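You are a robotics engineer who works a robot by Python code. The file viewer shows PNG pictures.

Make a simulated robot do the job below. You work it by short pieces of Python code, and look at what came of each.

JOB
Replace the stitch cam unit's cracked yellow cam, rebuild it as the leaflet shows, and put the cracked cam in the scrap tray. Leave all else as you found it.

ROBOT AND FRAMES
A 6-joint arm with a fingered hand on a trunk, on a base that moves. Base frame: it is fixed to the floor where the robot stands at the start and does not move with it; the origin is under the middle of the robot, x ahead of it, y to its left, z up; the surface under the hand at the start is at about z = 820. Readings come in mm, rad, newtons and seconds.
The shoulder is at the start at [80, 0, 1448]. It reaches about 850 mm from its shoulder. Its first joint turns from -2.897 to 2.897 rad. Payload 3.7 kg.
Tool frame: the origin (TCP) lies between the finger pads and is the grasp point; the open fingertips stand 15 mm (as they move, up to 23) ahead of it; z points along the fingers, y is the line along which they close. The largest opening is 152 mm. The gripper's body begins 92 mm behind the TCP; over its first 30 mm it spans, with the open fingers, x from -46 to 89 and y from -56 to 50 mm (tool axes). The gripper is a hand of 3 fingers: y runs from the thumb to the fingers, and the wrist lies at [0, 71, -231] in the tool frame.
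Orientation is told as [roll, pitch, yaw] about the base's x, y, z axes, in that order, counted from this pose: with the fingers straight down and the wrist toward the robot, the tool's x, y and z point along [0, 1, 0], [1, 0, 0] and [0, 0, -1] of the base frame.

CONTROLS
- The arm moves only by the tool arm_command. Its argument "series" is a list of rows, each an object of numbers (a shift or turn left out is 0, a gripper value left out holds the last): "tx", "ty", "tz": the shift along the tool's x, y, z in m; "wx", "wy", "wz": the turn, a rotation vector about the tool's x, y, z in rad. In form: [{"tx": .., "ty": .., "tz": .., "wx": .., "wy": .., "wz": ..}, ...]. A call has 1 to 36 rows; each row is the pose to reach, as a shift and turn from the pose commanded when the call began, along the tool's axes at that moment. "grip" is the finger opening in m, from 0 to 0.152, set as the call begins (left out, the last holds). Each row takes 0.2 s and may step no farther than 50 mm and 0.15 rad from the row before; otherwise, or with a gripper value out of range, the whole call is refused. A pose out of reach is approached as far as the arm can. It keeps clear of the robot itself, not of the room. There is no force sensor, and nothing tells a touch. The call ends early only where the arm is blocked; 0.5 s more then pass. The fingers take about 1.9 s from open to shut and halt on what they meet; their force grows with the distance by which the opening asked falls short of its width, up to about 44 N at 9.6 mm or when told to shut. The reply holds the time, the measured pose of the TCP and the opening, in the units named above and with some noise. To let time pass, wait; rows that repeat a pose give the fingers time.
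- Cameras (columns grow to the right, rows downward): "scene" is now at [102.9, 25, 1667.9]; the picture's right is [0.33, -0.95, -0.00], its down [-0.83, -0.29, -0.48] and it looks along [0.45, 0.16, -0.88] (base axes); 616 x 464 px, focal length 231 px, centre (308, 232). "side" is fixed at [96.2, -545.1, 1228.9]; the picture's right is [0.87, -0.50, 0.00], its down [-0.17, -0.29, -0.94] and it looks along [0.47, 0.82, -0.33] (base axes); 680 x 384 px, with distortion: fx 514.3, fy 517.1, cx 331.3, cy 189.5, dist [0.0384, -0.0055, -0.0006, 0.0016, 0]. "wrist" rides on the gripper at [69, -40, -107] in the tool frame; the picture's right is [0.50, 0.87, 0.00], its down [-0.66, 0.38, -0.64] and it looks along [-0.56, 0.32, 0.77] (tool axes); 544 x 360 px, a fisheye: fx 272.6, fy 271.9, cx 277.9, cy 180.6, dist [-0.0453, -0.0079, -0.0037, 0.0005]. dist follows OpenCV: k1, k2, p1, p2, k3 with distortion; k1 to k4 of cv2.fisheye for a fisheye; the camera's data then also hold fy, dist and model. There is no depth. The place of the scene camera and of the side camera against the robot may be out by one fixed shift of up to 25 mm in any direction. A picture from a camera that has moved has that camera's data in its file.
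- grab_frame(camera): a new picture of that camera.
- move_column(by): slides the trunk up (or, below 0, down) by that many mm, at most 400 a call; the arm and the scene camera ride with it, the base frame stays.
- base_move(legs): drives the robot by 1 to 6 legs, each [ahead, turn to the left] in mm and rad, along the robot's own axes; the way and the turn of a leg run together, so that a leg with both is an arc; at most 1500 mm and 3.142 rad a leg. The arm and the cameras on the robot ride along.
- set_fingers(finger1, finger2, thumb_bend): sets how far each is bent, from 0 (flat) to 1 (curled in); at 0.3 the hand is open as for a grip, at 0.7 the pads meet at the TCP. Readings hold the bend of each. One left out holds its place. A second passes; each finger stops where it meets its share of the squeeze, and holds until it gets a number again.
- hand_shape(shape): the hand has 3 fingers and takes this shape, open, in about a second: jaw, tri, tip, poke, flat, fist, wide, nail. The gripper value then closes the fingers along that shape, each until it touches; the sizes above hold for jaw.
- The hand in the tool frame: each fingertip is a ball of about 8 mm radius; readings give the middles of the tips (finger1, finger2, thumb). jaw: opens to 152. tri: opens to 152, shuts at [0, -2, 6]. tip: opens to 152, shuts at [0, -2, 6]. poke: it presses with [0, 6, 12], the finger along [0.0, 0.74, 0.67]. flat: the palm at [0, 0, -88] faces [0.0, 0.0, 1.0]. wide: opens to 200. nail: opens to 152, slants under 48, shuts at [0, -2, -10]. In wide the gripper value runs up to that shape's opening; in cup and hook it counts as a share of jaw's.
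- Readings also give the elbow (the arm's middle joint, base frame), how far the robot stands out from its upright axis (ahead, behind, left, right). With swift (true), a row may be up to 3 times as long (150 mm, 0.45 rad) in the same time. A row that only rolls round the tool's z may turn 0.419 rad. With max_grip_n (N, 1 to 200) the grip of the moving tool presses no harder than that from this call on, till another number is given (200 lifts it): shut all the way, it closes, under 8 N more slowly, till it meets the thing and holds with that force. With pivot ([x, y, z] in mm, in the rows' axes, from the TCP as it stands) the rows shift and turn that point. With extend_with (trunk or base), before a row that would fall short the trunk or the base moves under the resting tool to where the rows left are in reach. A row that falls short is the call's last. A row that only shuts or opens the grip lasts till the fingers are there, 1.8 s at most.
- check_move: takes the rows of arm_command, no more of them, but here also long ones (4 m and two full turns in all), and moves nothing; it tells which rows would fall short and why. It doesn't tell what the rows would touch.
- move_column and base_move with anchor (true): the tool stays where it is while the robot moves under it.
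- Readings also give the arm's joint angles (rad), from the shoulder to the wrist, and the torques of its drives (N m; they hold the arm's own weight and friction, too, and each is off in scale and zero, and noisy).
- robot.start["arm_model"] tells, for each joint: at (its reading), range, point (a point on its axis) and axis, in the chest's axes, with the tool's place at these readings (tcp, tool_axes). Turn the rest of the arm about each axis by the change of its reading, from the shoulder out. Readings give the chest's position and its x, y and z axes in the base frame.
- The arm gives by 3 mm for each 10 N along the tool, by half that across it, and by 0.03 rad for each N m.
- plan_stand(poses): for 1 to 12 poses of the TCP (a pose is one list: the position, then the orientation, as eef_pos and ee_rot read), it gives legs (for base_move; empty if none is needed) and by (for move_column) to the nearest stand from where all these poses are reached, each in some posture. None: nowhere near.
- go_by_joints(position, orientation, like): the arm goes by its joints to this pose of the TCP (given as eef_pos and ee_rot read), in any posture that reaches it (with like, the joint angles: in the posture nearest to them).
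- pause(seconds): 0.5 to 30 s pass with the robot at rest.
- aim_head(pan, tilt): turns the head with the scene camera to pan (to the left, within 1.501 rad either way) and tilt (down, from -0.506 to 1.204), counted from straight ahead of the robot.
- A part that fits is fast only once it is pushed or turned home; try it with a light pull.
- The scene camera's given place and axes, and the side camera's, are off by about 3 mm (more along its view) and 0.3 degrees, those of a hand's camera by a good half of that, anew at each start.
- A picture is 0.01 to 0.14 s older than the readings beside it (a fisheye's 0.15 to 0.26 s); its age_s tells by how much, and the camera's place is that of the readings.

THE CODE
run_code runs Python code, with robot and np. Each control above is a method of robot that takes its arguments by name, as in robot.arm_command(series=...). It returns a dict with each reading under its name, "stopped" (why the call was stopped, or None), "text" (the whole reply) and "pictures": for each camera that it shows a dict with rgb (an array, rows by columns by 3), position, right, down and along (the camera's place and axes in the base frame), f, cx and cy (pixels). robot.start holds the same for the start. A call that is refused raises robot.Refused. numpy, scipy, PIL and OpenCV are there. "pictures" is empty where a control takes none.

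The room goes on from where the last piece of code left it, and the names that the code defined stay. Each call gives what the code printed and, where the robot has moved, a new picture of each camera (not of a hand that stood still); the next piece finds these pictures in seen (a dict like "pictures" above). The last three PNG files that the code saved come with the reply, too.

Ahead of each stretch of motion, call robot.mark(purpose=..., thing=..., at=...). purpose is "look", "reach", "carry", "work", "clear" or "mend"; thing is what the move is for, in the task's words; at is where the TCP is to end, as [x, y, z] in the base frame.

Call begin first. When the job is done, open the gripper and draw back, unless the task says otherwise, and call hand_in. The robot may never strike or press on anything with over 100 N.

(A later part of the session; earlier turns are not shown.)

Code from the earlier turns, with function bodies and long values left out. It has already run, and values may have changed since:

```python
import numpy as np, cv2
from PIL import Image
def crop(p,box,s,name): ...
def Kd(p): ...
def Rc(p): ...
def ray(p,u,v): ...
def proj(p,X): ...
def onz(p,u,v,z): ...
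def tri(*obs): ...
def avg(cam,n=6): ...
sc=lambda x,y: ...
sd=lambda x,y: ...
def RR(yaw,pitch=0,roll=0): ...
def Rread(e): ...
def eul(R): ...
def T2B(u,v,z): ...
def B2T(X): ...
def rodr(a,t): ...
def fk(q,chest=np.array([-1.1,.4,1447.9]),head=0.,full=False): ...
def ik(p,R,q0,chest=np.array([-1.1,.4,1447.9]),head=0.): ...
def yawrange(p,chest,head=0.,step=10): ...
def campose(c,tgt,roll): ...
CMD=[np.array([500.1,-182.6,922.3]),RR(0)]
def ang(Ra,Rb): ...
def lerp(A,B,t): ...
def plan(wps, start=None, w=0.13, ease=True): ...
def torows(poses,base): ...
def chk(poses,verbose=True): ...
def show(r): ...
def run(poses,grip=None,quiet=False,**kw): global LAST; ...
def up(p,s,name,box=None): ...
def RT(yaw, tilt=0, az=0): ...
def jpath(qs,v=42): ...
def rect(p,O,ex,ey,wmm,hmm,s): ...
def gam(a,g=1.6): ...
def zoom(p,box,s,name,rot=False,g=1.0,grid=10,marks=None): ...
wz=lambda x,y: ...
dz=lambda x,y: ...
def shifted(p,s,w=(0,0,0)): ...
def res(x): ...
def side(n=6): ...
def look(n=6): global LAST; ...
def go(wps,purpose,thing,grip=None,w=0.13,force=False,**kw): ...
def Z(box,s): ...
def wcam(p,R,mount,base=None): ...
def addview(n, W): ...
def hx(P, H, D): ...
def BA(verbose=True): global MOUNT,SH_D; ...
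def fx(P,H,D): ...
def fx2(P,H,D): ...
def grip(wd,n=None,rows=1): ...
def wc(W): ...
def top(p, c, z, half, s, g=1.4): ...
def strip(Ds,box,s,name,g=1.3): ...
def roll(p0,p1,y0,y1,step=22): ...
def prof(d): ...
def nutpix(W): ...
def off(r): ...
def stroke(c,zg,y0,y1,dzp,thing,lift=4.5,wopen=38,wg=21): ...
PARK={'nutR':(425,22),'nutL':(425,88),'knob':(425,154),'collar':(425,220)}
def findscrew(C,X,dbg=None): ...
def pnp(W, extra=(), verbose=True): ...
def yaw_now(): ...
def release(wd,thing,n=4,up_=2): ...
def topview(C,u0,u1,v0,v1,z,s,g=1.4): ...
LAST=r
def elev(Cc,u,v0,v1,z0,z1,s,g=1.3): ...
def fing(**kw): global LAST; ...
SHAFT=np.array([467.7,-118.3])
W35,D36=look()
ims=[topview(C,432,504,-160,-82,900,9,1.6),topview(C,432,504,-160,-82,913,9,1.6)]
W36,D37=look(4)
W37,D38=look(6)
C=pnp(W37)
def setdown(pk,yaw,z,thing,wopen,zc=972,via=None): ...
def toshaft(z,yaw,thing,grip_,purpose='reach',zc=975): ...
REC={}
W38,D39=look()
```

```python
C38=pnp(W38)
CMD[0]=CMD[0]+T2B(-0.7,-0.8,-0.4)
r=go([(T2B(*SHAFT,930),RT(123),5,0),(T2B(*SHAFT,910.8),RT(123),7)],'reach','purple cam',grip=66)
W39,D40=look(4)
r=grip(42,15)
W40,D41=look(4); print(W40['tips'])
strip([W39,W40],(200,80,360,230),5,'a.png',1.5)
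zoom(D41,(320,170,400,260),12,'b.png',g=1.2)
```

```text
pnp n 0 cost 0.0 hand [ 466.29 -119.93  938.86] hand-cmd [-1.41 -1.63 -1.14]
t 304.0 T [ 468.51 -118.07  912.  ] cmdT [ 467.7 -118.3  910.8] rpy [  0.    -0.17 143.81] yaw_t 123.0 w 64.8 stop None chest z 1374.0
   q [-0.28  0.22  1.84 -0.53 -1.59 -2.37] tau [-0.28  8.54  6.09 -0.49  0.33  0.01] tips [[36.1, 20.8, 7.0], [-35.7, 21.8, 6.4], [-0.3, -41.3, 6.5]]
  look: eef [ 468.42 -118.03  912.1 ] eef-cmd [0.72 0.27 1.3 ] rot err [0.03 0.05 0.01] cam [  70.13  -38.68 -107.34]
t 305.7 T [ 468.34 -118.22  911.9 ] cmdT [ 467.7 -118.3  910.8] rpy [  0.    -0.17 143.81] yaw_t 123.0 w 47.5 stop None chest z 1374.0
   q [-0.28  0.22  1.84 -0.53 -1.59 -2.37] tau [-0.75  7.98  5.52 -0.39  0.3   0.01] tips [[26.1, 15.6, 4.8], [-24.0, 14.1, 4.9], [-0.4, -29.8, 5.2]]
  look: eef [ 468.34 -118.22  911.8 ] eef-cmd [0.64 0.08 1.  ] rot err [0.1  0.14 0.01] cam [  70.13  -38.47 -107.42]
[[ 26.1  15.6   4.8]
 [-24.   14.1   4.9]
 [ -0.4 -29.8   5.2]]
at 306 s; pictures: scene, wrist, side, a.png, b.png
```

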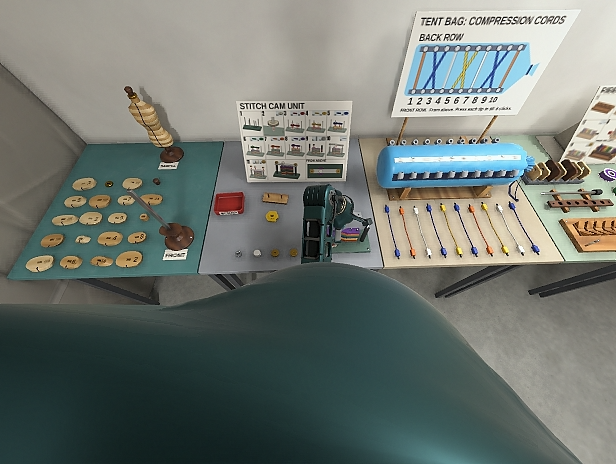

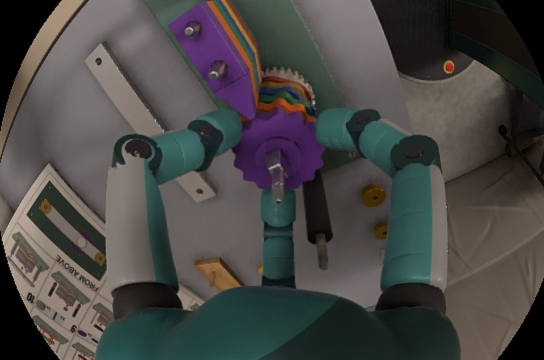

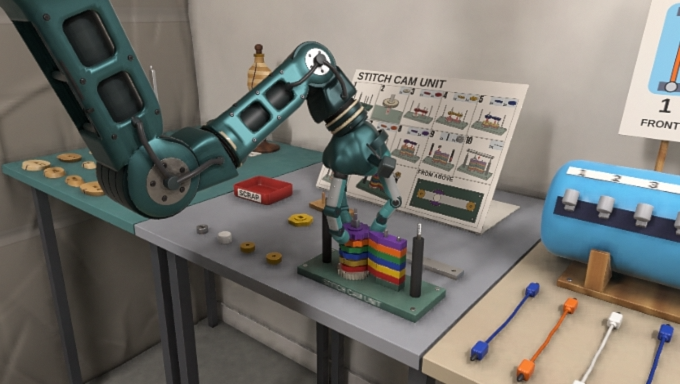

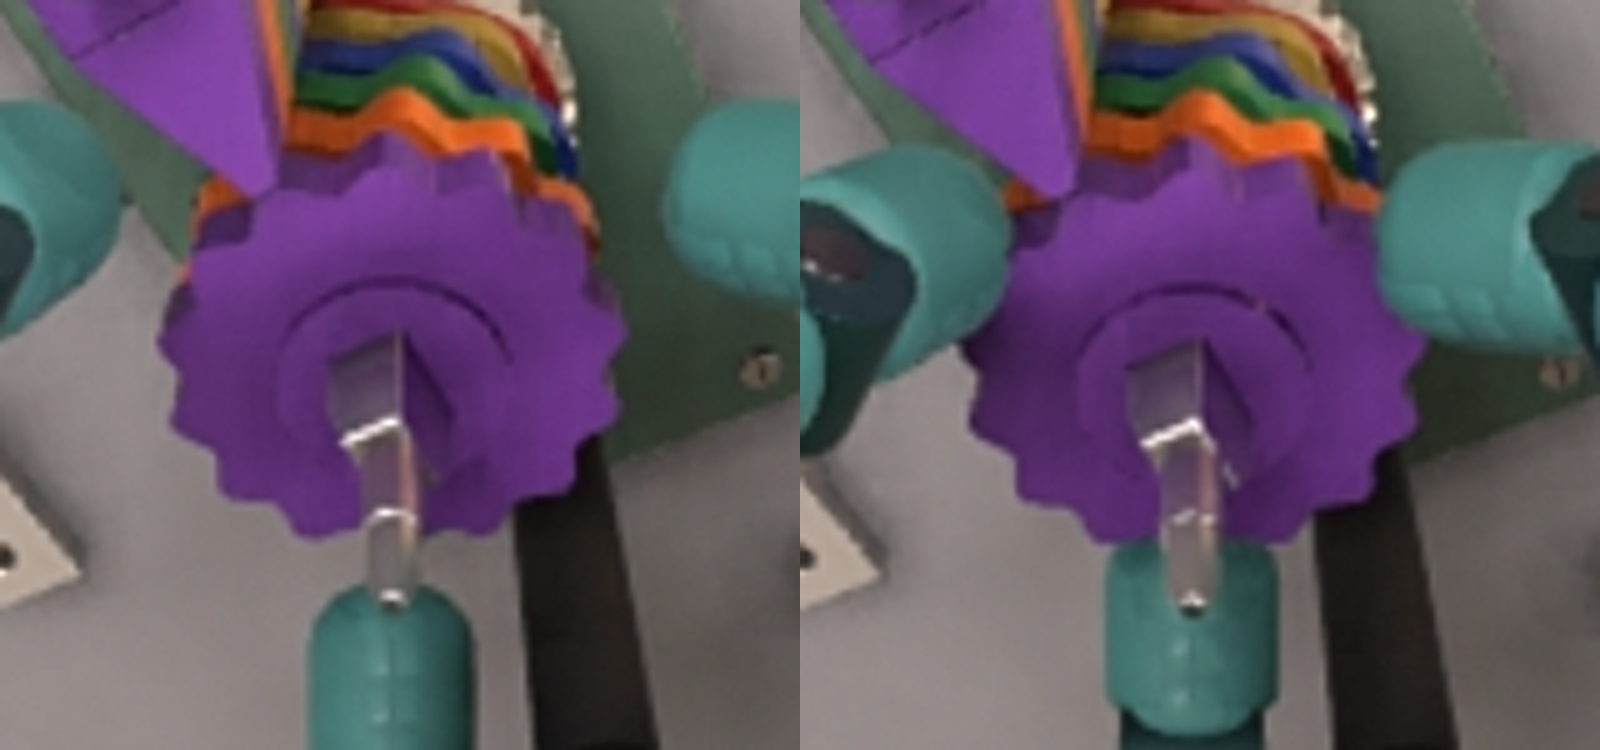

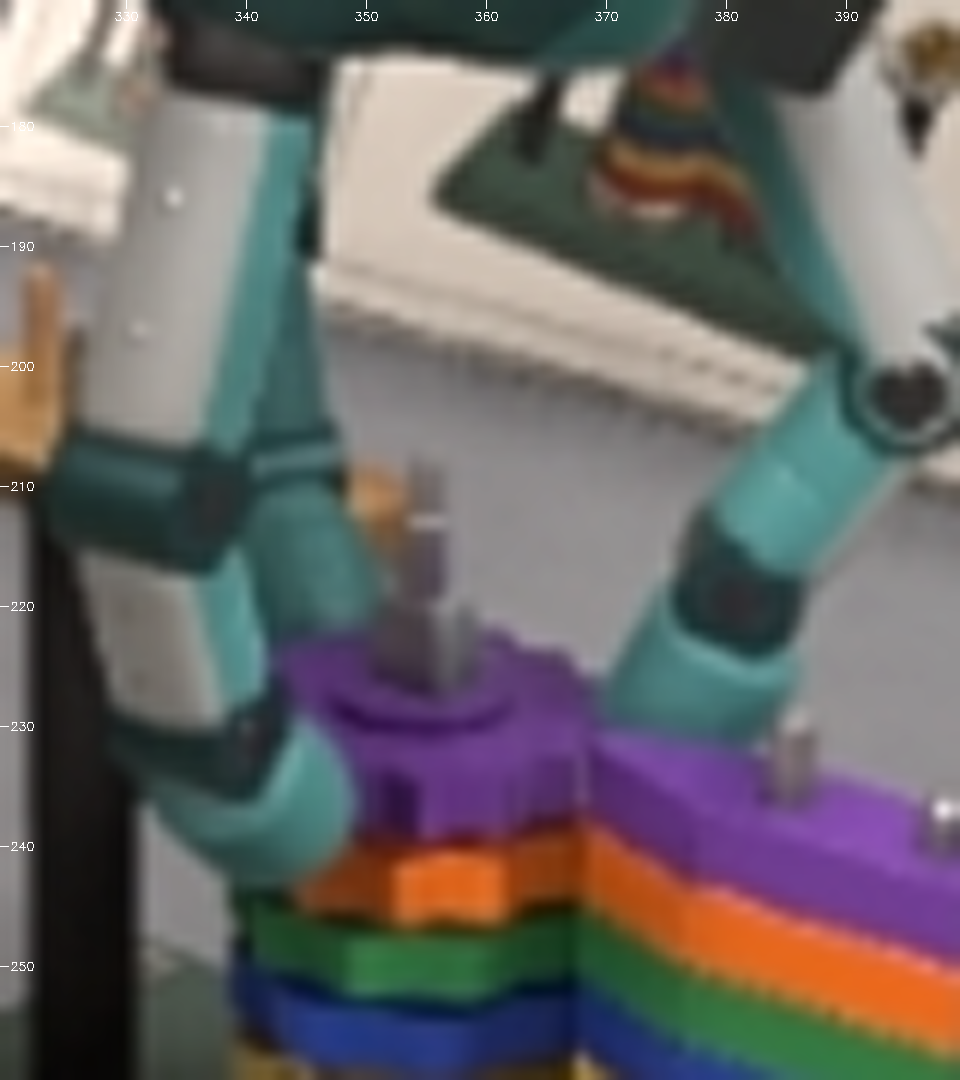

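```python
r=go([(T2B(*SHAFT,936),RT(123),4,0),(T2B(*SHAFT,966),RT(123),8)],'carry','purple cam')
W41,D42=look(6); print(W41['tips'])
strip([W40,W41],(200,50,360,230),5,'a.png',1.5)
zoom(D42,(320,170,400,260),12,'b.png',g=1.2)
```

```text
t 309.0 T [ 468.99 -117.93  966.4 ] cmdT [ 467.7 -118.3  966. ] rpy [ -0.11  -0.06 143.81] yaw_t 123.0 w 47.5 stop None chest z 1374.0
   q [-0.28  0.29  1.97 -0.54 -1.76 -2.47] tau [-0.87  9.46  5.31 -0.43  0.27 -0.11] tips [[26.1, 15.6, 4.8], [-25.0, 14.7, 4.7], [-0.4, -29.8, 5.2]]
  look: eef [ 469.08 -117.96  966.2 ] eef-cmd [1.38 0.34 0.2 ] rot err [0.1  0.14 0.01] cam [  70.49  -38.98 -107.22]
[[ 26.1  15.6   4.8]
 [-25.   14.7   4.7]
 [ -0.4 -29.8   5.2]]
at 310 s; pictures: scene, wrist, side, a.png, b.png
```

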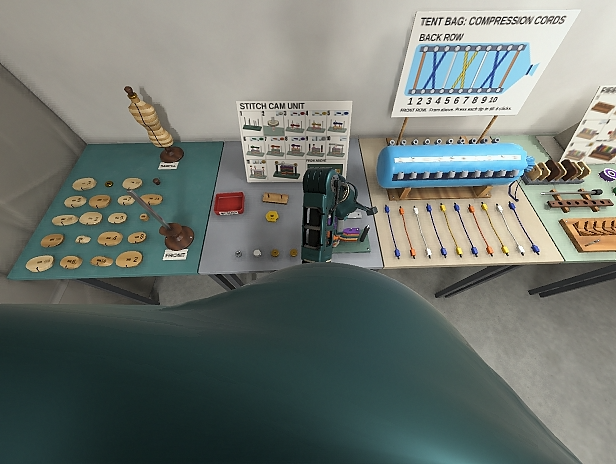

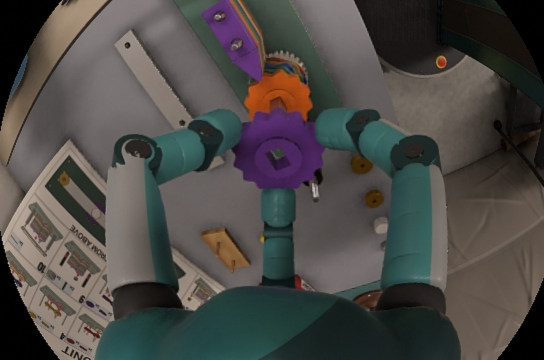

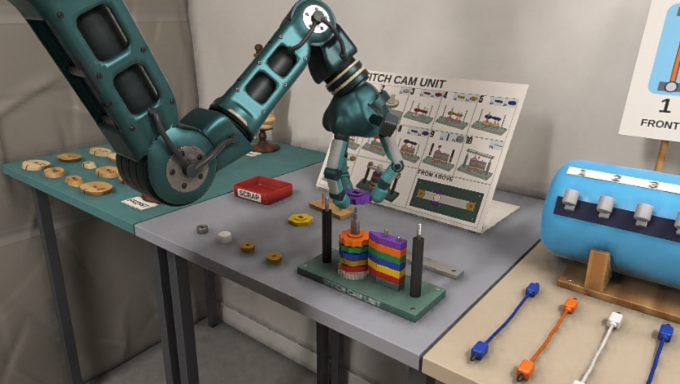

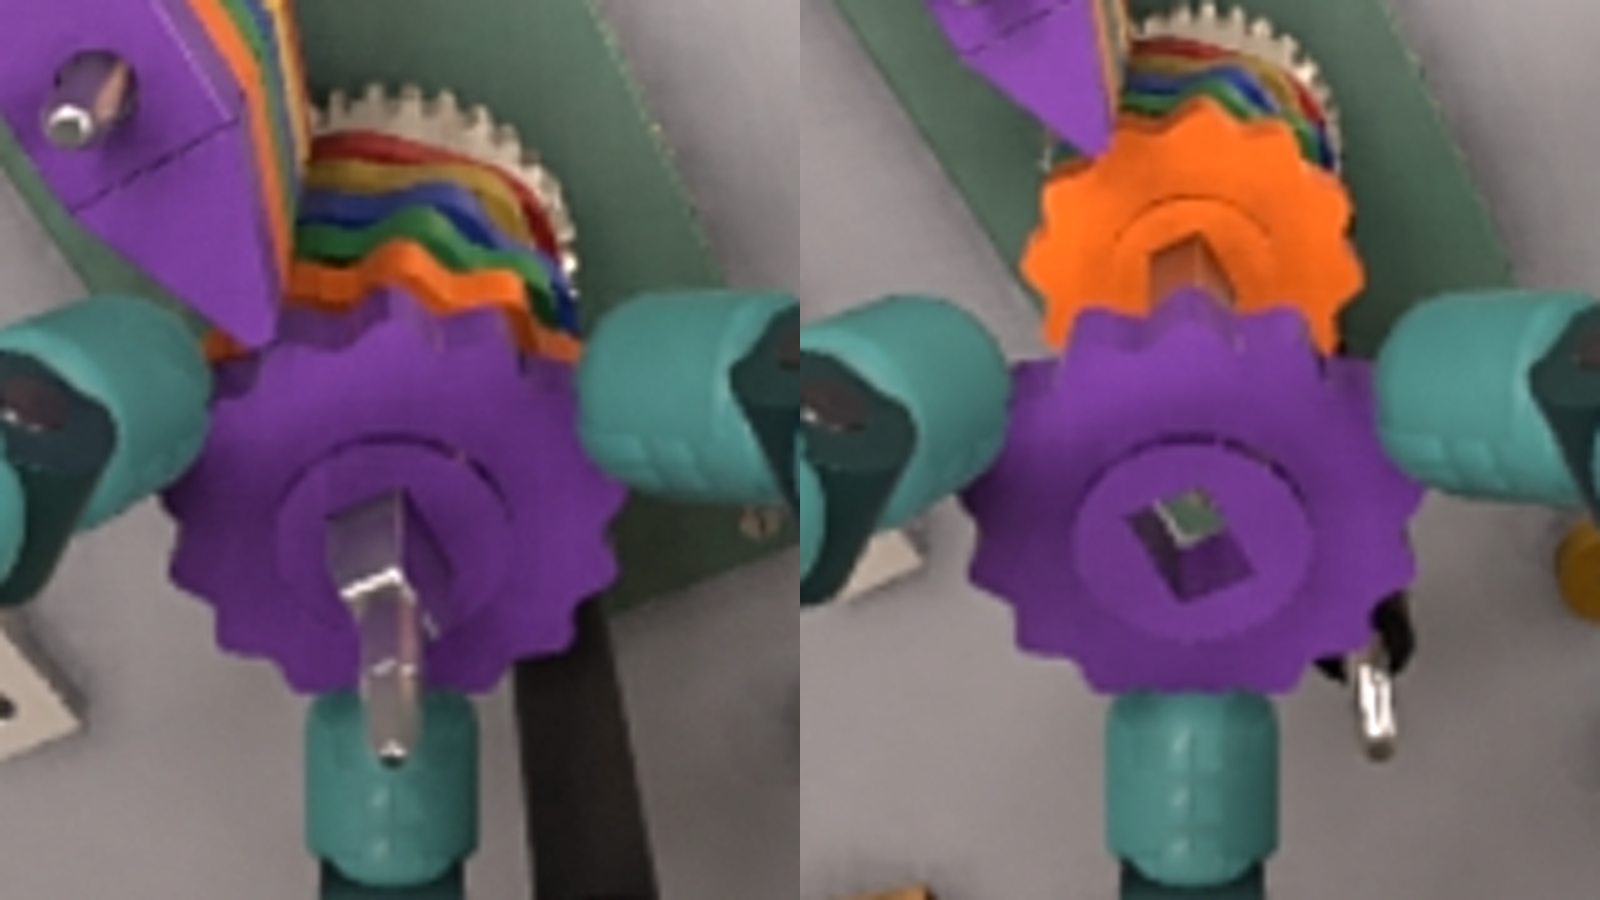

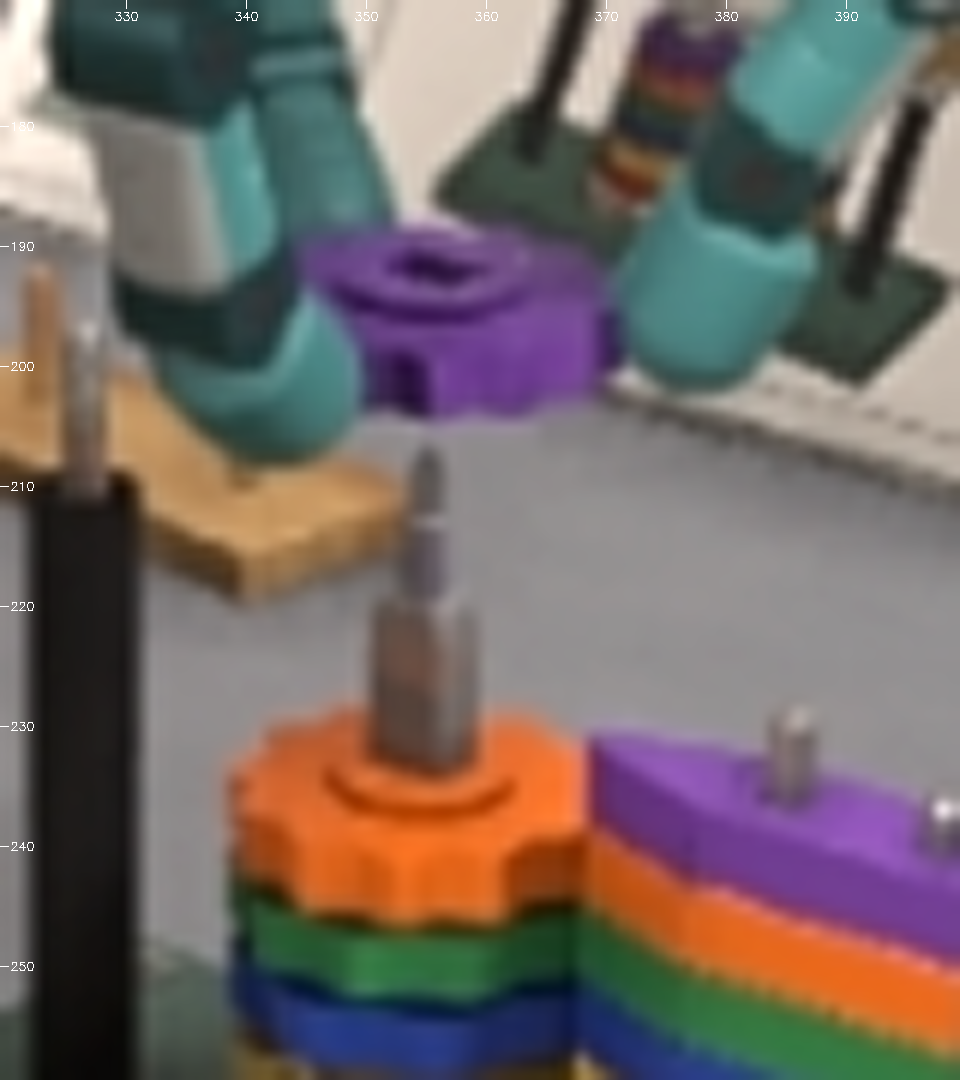

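```python
ONSHAFT={'purple':(W39,W40,W41)}
REC['purple']=setdown(PARK['purple'],150,834.8,'purple cam',66,zc=970)
r=toshaft(925,123,'orange cam',66)
W42,D43=look()
strip(REC['purple'],(200,80,360,230),5,'a.png',1.6)
zoom(W42,(190,60,370,230),6,'b.png',g=1.3)
```

```text
t 313.2 T [508.59 242.29 836.1 ] cmdT [508.  242.  834.8] rpy [ -0.06   0.17 170.86] yaw_t 150.1 w 47.9 stop None chest z 1374.0
   q [-1.05  0.6   0.93 -0.67 -1.31 -1.82] tau [-0.81 12.4   6.04 -0.65  0.05 -0.11] tips [[26.1, 15.6, 4.8], [-25.0, 14.7, 4.7], [-0.4, -29.8, 5.2]]
  look: eef [508.39 242.04 836.2 ] eef-cmd [0.39 0.04 1.4 ] rot err [ 0.03 -0.18  0.06] cam [  68.77  -39.36 -105.65]
t 315.7 T [506.79 240.94 837.7 ] cmdT [508.  242.  836.8] rpy [ -0.06   0.17 170.86] yaw_t 150.1 w 66.9 stop None chest z 1374.0
   q [-1.05  0.59  0.95 -0.67 -1.32 -1.83] tau [ 0.05 13.18  5.47 -0.62  0.17 -0.08] tips [[35.7, 21.2, 6.2], [-36.6, 21.0, 6.0], [0.1, -40.7, 6.1]]
  look: eef [506.95 241.09 837.7 ] eef-cmd [-1.05 -0.91  0.9 ] rot err [ 0.03 -0.18  0.06] cam [  67.11  -39.6  -105.95]
t 320.3 T [ 467.9  -118.26  927.1 ] cmdT [ 467.7 -118.3  925. ] rpy [  0.11  -0.17 143.58] yaw_t 122.8 w 66.7 stop None chest z 1374.0
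   q [-0.28  0.24  1.88 -0.53 -1.64 -2.4 ] tau [-0.34  8.37  6.23 -0.55  0.43 -0.03] tips [[35.7, 21.2, 6.2], [-36.6, 21.0, 6.0], [0.1, -40.7, 6.1]]
  look: eef [ 468.12 -118.24  927.5 ] eef-cmd [0.42 0.06 2.5 ] rot err [ 0.03  0.05 -0.22] cam [  68.67  -38.87 -107.74]
at 321 s; pictures: scene, wrist, side, a.png, b.png
```

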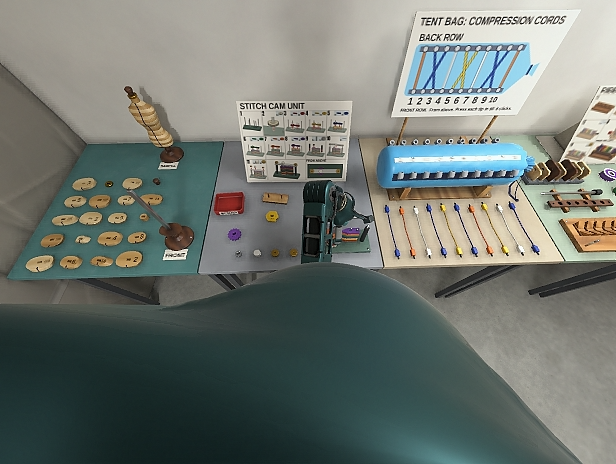

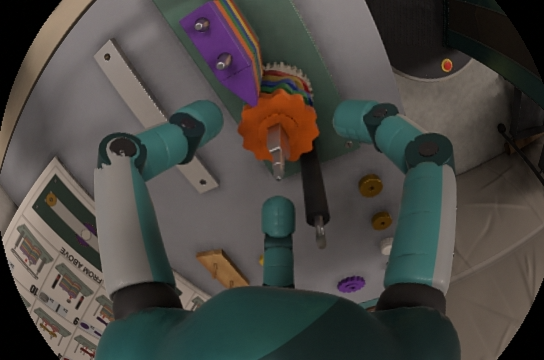

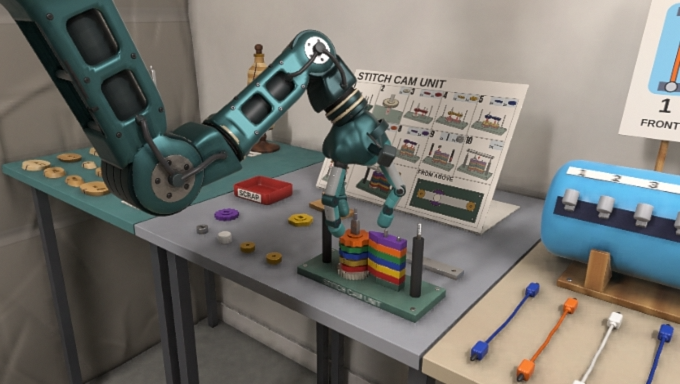

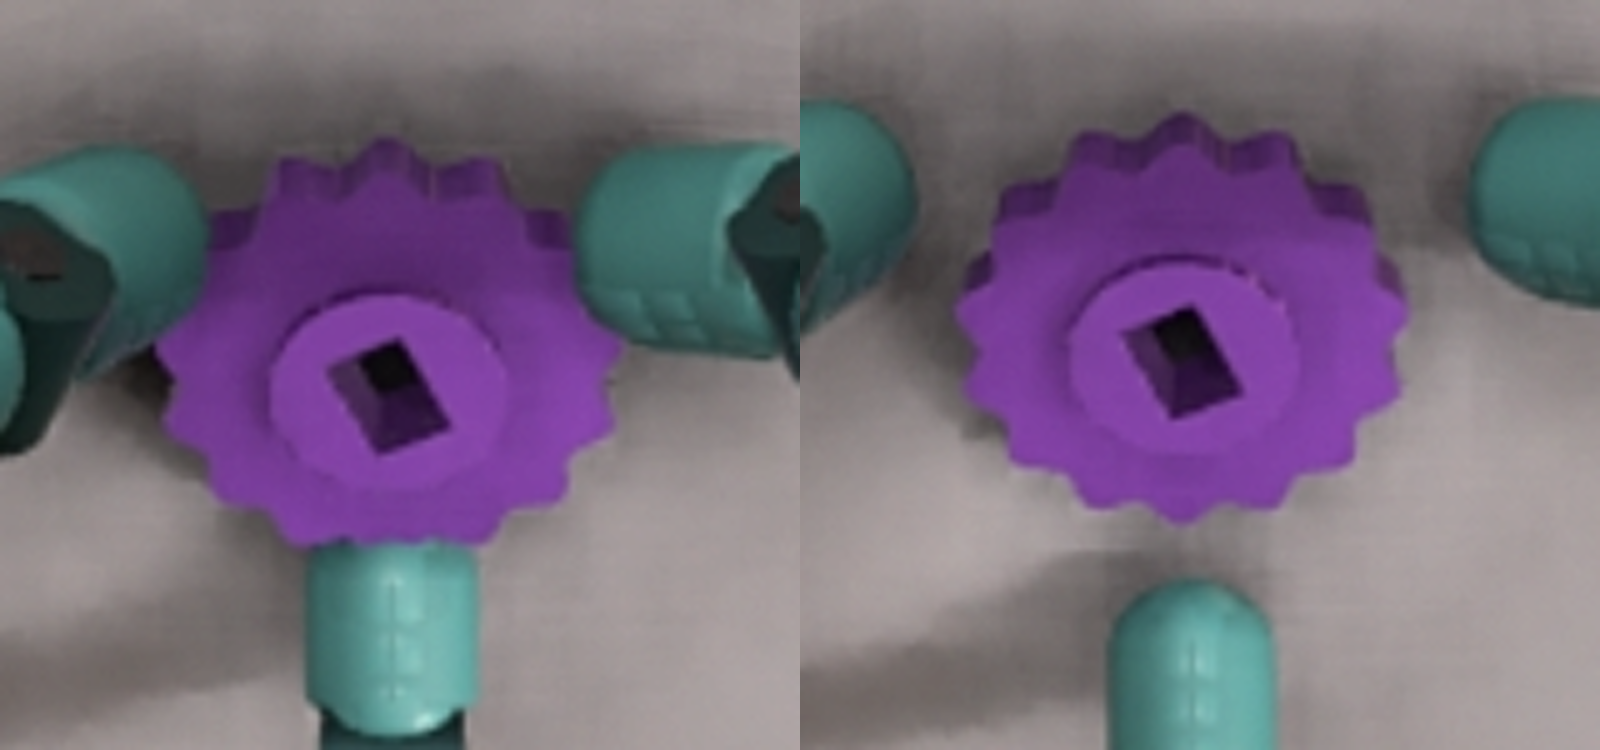

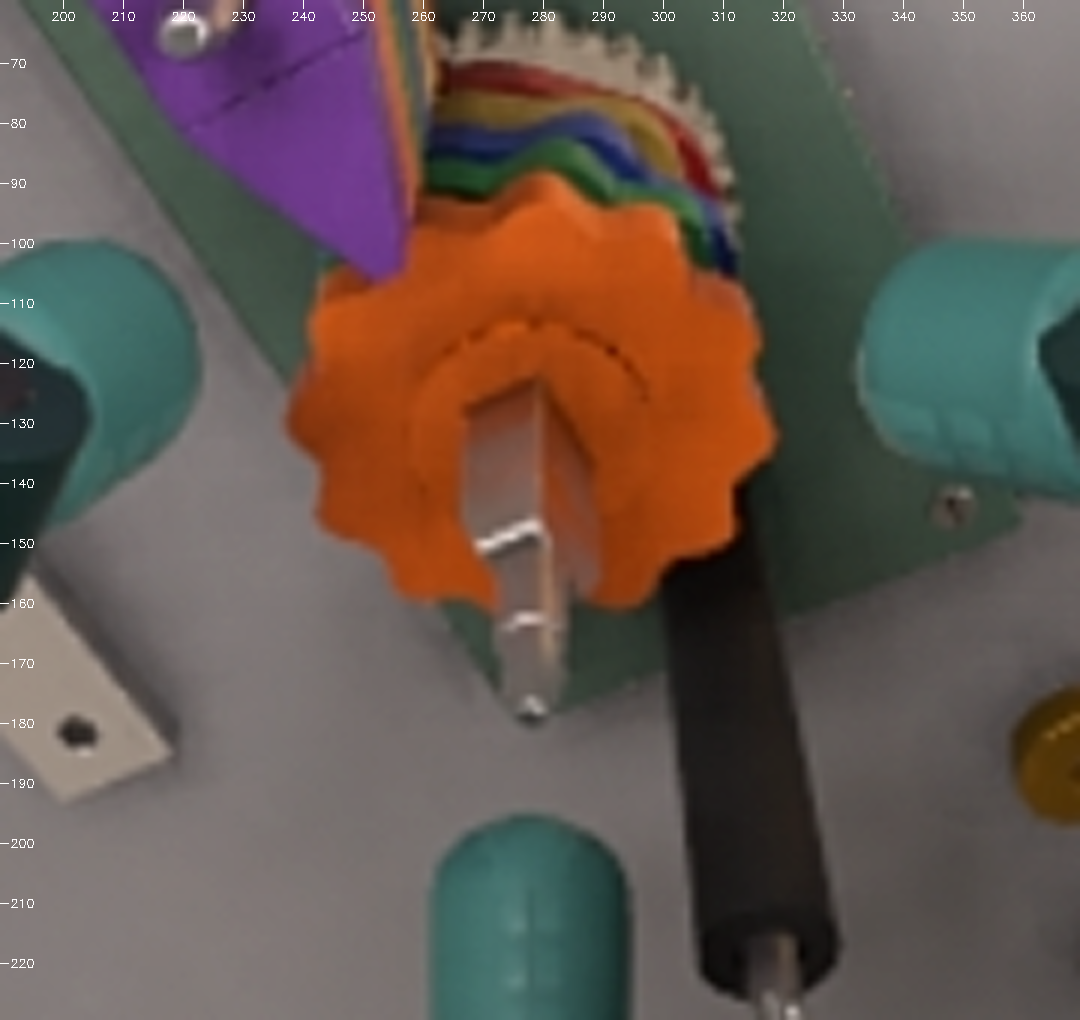

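```python
def takeoff(name,zg,wg=42):
    r=go([(T2B(*SHAFT,zg),RT(123),8)],'reach',name+' cam',grip=66)
    Wa,D=look(4)
    if off(LAST)>3.2: raise RuntimeError('pushed aside')
    r=grip(wg,15); Wb,D=look(4); print(Wb['tips'])
    if off(LAST)>3.5: raise RuntimeError('pushed aside')
    r=go([(T2B(*SHAFT,zg+14),RT(123),4,0)],'carry',name+' cam'); Wc,Dc_=look(3)
    return Wa,Wb,Wc,Dc_
CMD[0]=CMD[0]+[0,0,1.0]
T=takeoff('orange',900.0); ONSHAFT['orange']=T
strip(T[:3],(210,80,350,230),4,'a.png',1.4)
zoom(T[3],(320,190,400,270),11,'b.png',g=1.2)
```

```text
t 322.1 T [ 467.93 -118.17  900.1 ] cmdT [ 467.7 -118.3  900. ] rpy [  0.    -0.06 143.58] yaw_t 122.8 w 66.7 stop None chest z 1374.0
   q [-0.28  0.21  1.81 -0.53 -1.55 -2.35] tau [-0.22  8.25  5.87 -0.48  0.39  0.03] tips [[35.7, 21.2, 6.2], [-36.6, 21.0, 6.0], [0.1, -40.7, 6.1]]
  look: eef [ 467.81 -118.23  900.  ] eef-cmd [0.11 0.07 0.  ] rot err [ 0.03  0.05 -0.22] cam [  68.82  -39.85 -107.54]
t 323.7 T [ 467.81 -118.23  900.  ] cmdT [ 467.7 -118.3  900. ] rpy [  0.    -0.06 143.58] yaw_t 122.8 w 46.6 stop None chest z 1374.0
   q [-0.28  0.21  1.81 -0.53 -1.55 -2.35] tau [-0.38  8.53  6.16 -0.46  0.37 -0.01] tips [[26.3, 15.7, 5.3], [-24.7, 15.0, 4.7], [0.1, -31.1, 5.3]]
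  look: eef [ 467.81 -118.23  900.  ] eef-cmd [0.11 0.07 0.  ] rot err [ 0.03  0.05 -0.22] cam [  68.9   -39.91 -107.54]
[[ 26.3  15.7   5.3]
 [-24.7  15.    4.7]
 [  0.  -30.    4.4]]
t 325.5 T [ 467.9  -118.26  914.1 ] cmdT [ 467.7 -118.3  914. ] rpy [  0.    -0.06 143.58] yaw_t 122.8 w 46.1 stop None chest z 1374.1
   q [-0.28  0.22  1.85 -0.53 -1.59 -2.38] tau [-0.84  9.3   6.25 -0.46  0.51  0.03] tips [[25.9, 14.9, 5.4], [-24.7, 15.0, 4.7], [0.0, -30.0, 4.4]]
  look: eef [ 467.9  -118.26  914.  ] eef-cmd [0.2  0.04 0.  ] rot err [ 0.03  0.05 -0.22] cam [  69.8   -39.7  -106.14]
at 326 s; pictures: scene, wrist, side, a.png, b.png
```

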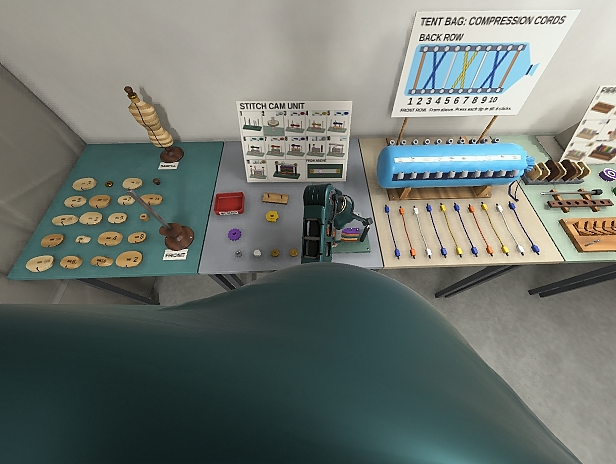

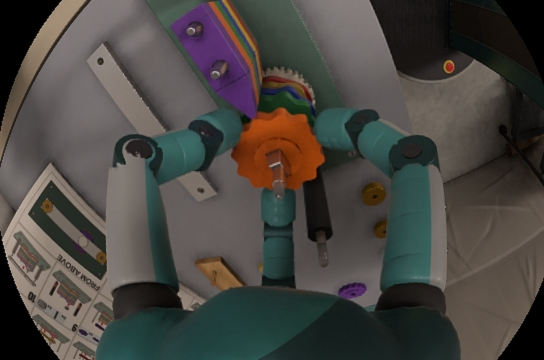

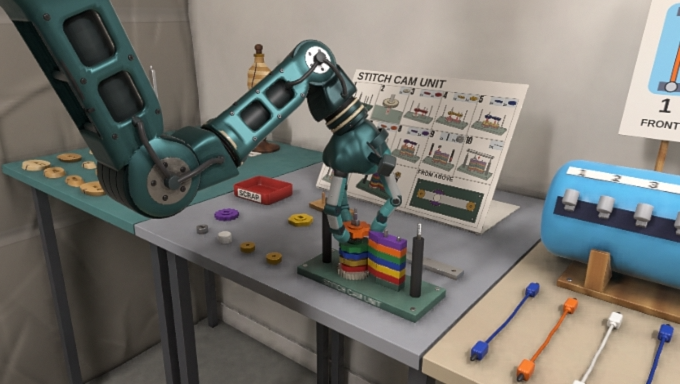

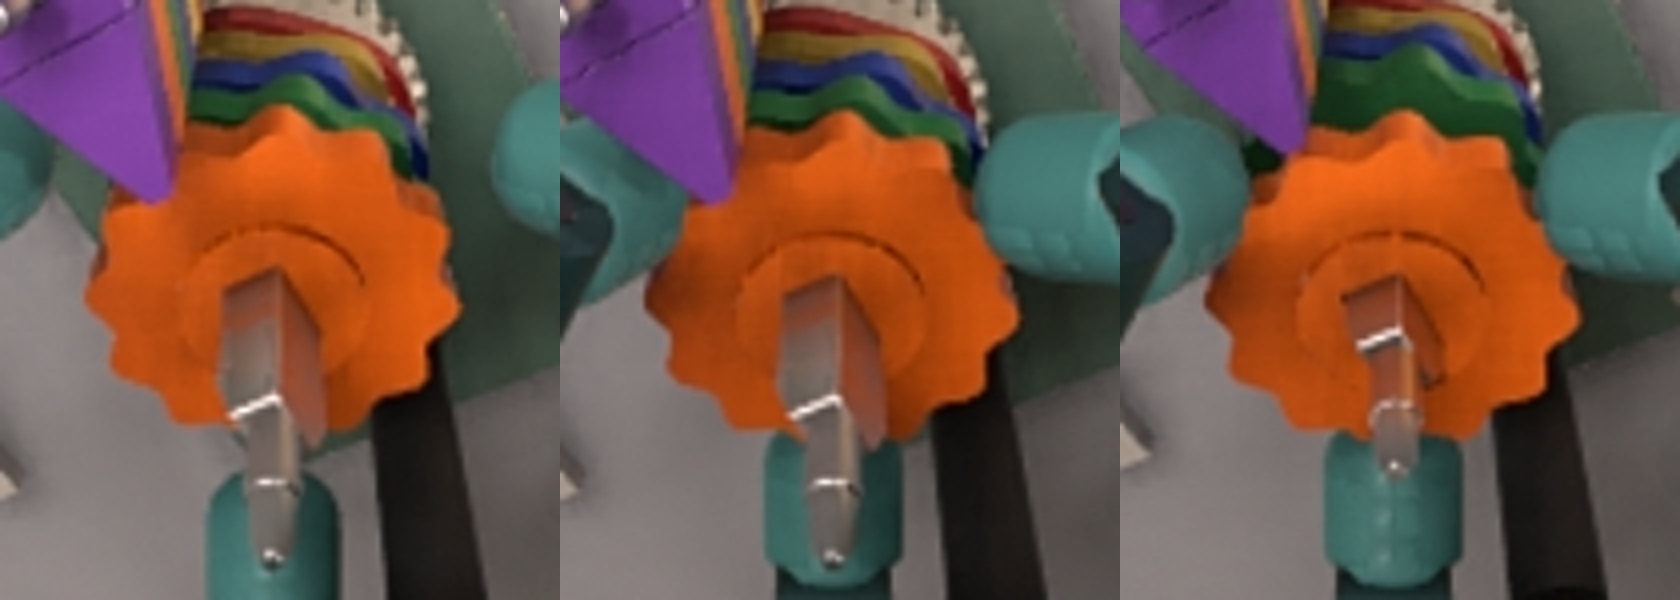

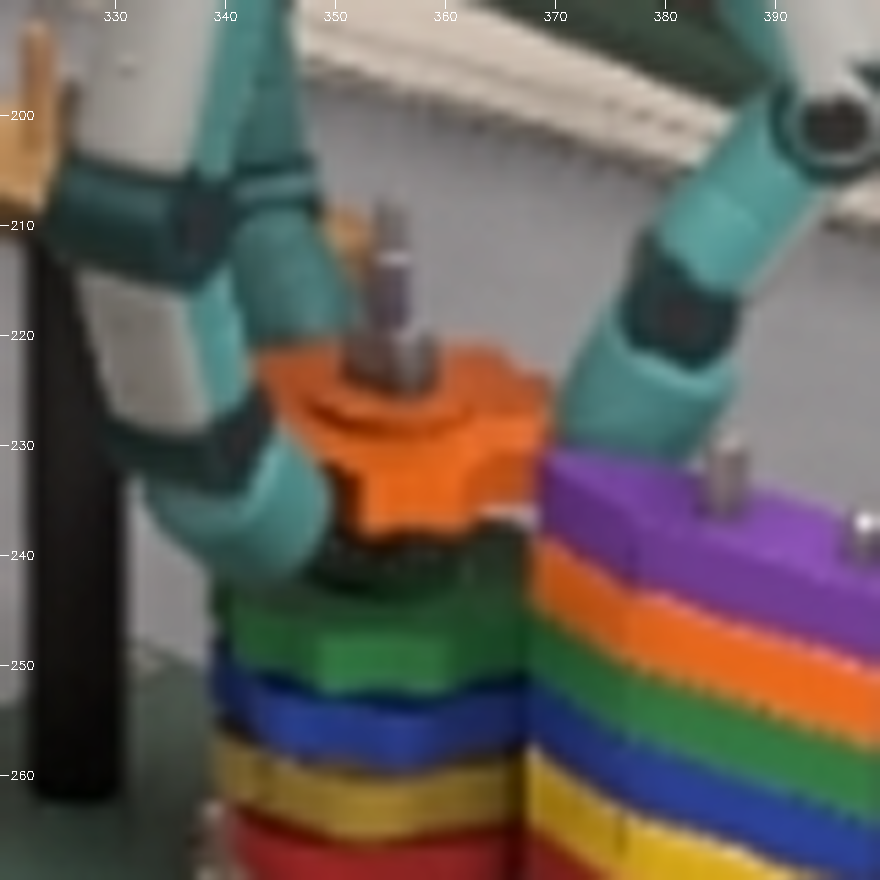

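```python
def setdown(pk,yaw,z,thing,wopen,zc=970):
    c=B2T(CMD[0]); d=np.array(pk)-c[:2]; L=np.linalg.norm(d); e=d/L; y0=yaw_now()
    w1=c[:2]+e*min(80,L*.55); w2=np.array(pk)-e*10
    wps=([(T2B(c[0],c[1],936),RT(y0),5,0)] if c[2]<930 else [])+[(T2B(c[0],c[1],zc),RT(y0),10,5),(T2B(*w1,zc+2),RT(y0+(yaw-y0)*.4),32,22),(T2B(*w2,895),RT(yaw),38,25),(T2B(*pk,850),RT(yaw),20,0),(T2B(*pk,z),RT(yaw),6)]
    r=go(wps,'carry',thing)
    W,D=look(4); r=release(wopen,thing); W2_,D2_=look(4)
    return W,W2_
REC['orange']=setdown(PARK['orange'],150,834.6,'orange cam',66)
r=toshaft(915,123,'green cam',66)
T=takeoff('green',889.2); ONSHAFT['green']=T
strip(REC['orange'],(200,80,360,230),5,'c.png',1.6)
strip(T[:3],(210,80,350,230),4,'a.png',1.6)
zoom(T[3],(320,190,400,270),11,'b.png',g=1.2)
```

```text
t 330.4 T [508.89 152.42 835.2 ] cmdT [508.  152.  834.6] rpy [  0.17   0.06 170.57] yaw_t 149.8 w 46.0 stop None chest z 1374.1
   q [-0.89  0.41  1.26 -0.61 -1.33 -2.04] tau [-0.02 10.47  5.04 -0.56  0.41  0.  ] tips [[26.4, 14.8, 5.5], [-24.7, 15.0, 4.7], [0.0, -30.0, 4.4]]
  look: eef [508.86 152.33 835.2 ] eef-cmd [0.86 0.33 0.6 ] rot err [-0.18 -0.03 -0.23] cam [  68.65  -39.13 -106.06]
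t 333.0 T [508.69 152.18 834.6 ] cmdT [508.  152.  836.6] rpy [  0.06   0.06 170.57] yaw_t 149.8 w 64.3 stop None chest z 1374.0
   q [-0.89  0.41  1.27 -0.61 -1.33 -2.05] tau [-0.72 11.16  5.7  -0.44  0.02 -0.06] tips [[33.9, 20.8, 6.3], [-34.2, 19.8, 6.0], [0.1, -41.0, 5.9]]
  look: eef [508.79 152.14 834.8 ] eef-cmd [ 0.79  0.14 -1.8 ] rot err [-0.07 -0.05 -0.23] cam [  68.8   -39.39 -106.99]
t 337.4 T [ 468.98 -117.39  915.  ] cmdT [ 467.7 -118.3  915. ] rpy [ -0.17   0.06 143.76] yaw_t 123.0 w 65.4 stop None chest z 1374.0
   q [-0.28  0.22  1.85 -0.53 -1.59 -2.38] tau [-0.31  8.13  6.21 -0.41  0.41 -0.01] tips [[35.9, 21.0, 6.3], [-36.6, 20.8, 6.7], [0.1, -41.0, 5.9]]
t 338.8 T [ 466.85 -117.65  888.8 ] cmdT [ 467.7 -118.3  889.2] rpy [ -0.17   0.06 143.87] yaw_t 123.1 w 65.4 stop None chest z 1374.0
   q [-0.28  0.2   1.79 -0.53 -1.51 -2.33] tau [-0.17  8.08  6.09 -0.5   0.4   0.02] tips [[35.9, 21.0, 6.3], [-36.6, 20.8, 6.7], [0.1, -41.0, 5.9]]
  look: eef [ 466.81 -117.74  888.9 ] eef-cmd [-0.89  0.56 -0.3 ] rot err [ 0.1  -0.15 -0.04] cam [  67.85  -40.4  -106.26]
t 340.5 T [ 466.87 -117.87  888.8 ] cmdT [ 467.7 -118.3  889.2] rpy [ -0.17   0.06 143.76] yaw_t 123.0 w 46.6 stop None chest z 1374.0
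   q [-0.28  0.2   1.79 -0.53 -1.51 -2.33] tau [-0.7   7.93  5.72 -0.38  0.38  0.05] tips [[26.2, 15.3, 5.0], [-25.5, 15.5, 4.3], [-0.2, -30.8, 6.2]]
  look: eef [ 466.78 -117.84  888.8 ] eef-cmd [-0.92  0.46 -0.4 ] rot err [ 0.1  -0.15  0.07] cam [  67.93  -40.27 -106.26]
[[ 24.6  14.7   4.9]
 [-25.5  15.5   4.3]
 [ -0.2 -30.8   6.2]]
t 342.3 T [ 466.58 -118.08  902.8 ] cmdT [ 467.7 -118.3  903.2] rpy [ -0.06   0.06 143.87] yaw_t 123.1 w 46.7 stop None chest z 1374.1
   q [-0.28  0.21  1.82 -0.53 -1.56 -2.36] tau [-0.54 10.    6.61 -0.42  0.84  0.1 ] tips [[26.8, 15.0, 5.4], [-25.5, 15.5, 4.3], [0.7, -30.4, 5.7]]
  look: eef [ 466.58 -118.08  902.8 ] eef-cmd [-1.12  0.22 -0.4 ] rot err [ 0.01 -0.08  0.07] cam [  68.66  -40.4  -107.43]
at 343 s; pictures: scene, wrist, side, c.png, a.png, b.png
```

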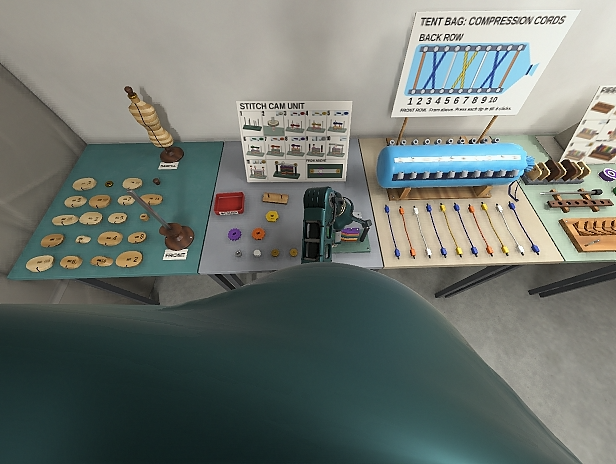

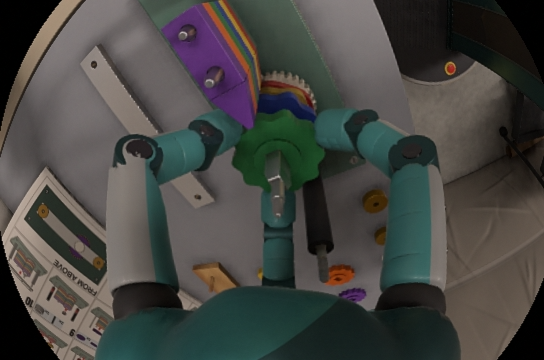

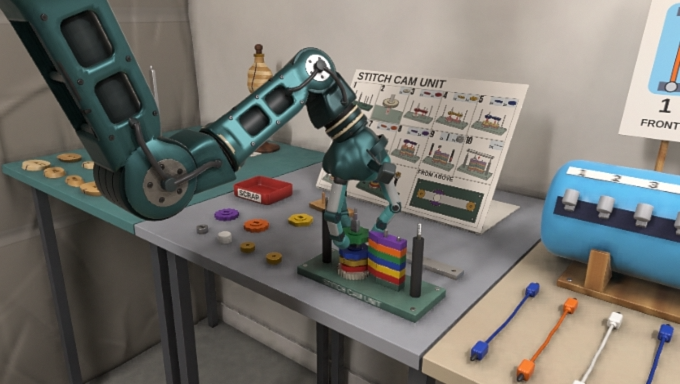

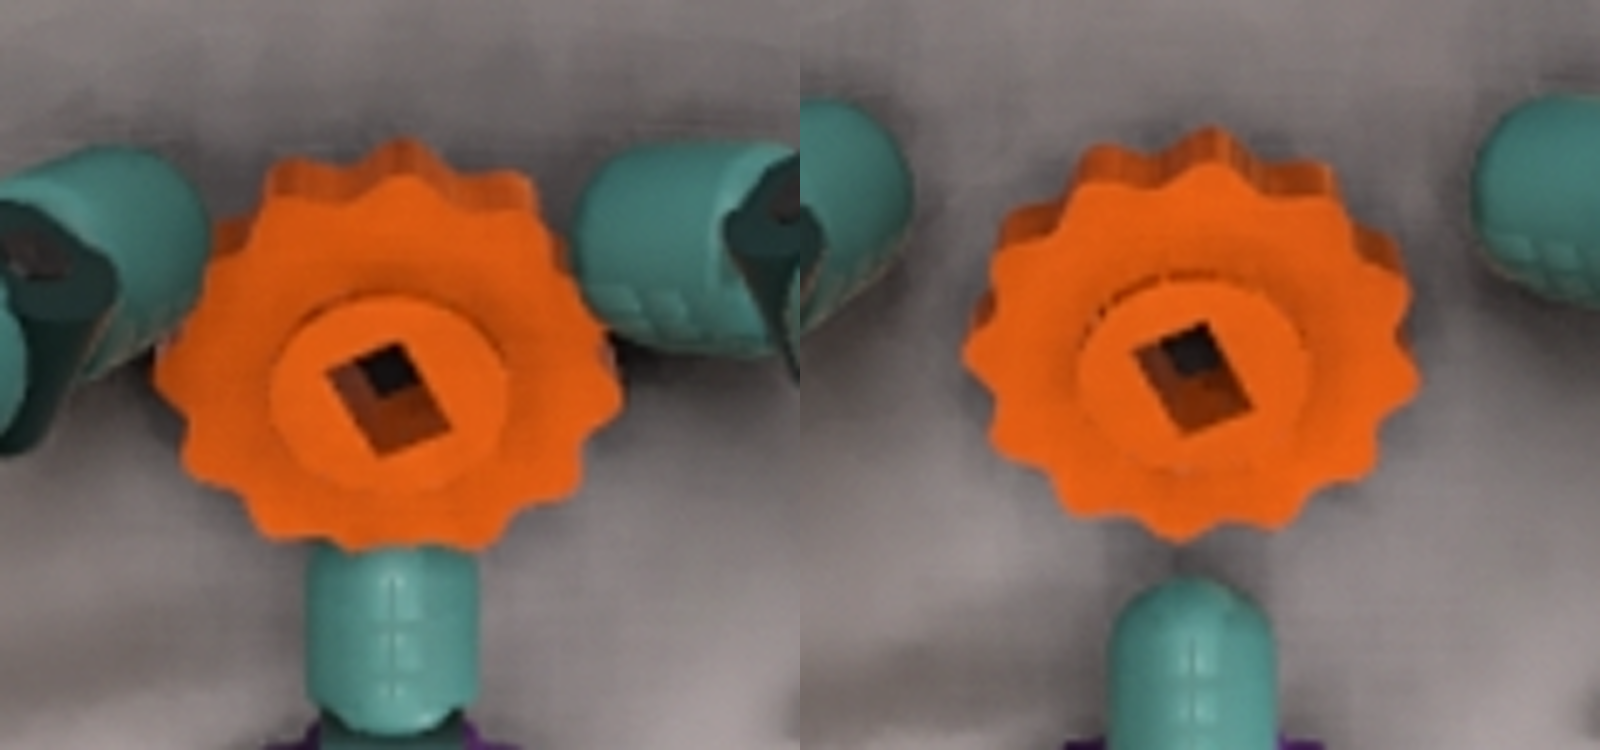

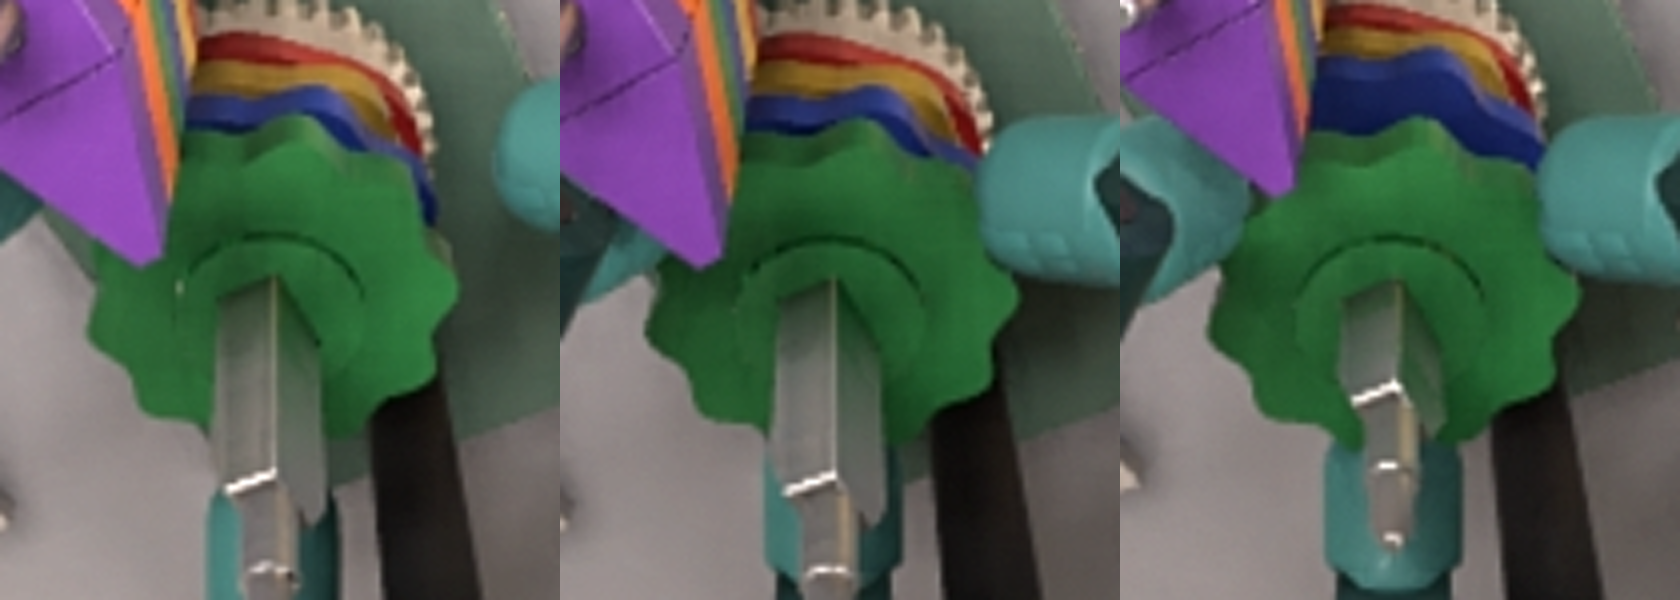

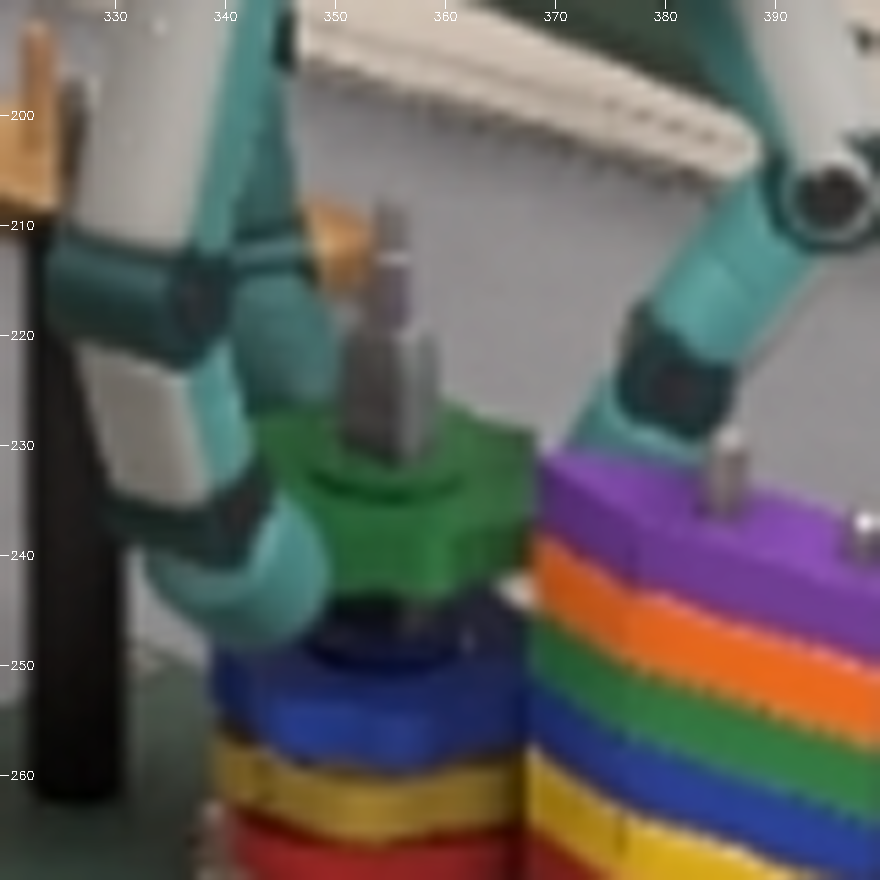

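```python
print(PARK); print(B2T(CMD[0]) , yaw_now())
print({k:v for k,v in LAST.items() if k not in('pictures','text')})
```

```text
{'nutR': (425, 22), 'nutL': (425, 88), 'knob': (425, 154), 'collar': (425, 220), 'purple': (508, 242), 'orange': (508, 152), 'green': (508, 62), 'blue': (590, 5), 'bridge': (585, -148)}
[ 467.7 -118.3  903.2] 123.0
{'stopped': None, 't': 342.8, 'eef_pos': [478.1, 55.3, 902.8], 'ee_rot': [-0.001, 0.001, 2.511], 'gripper_width': 46.6, 'shape': 'tri', 'bend': [0.59, 0.59, 0.58], 'fingertips': [[26.8, 15.0, 5.4], [-25.5, 15.5, 4.3], [0.7, -30.4, 5.7]], 'joint angles': [-0.276, 0.211, 0.0, 1.824, -0.531, -1.56, -2.36], 'joint torques': [-0.8, 9.97, 0.18, 6.66, -0.45, 0.91, 0.1], 'elbow': [181.2, 27.7, 1047.5], 'trunk travel left (down, up)': [-733.0, 107.0], 'robot x, y, heading': [1.7, 1.1, 0.001], 'stands out': [544.0, 268.0, 304.0, 304.0], 'chest position': [-0.7, -0.2, 1374.1], 'chest axes': [[1.0, 0.0, 0.0003], [0.0, 1.0, 0.0001], [-0.0003, -0.0001, 1.0]], 'head pan, tilt': [0.332, 1.072]}
at 343 s; pictures: none, as the robot has not moved
```

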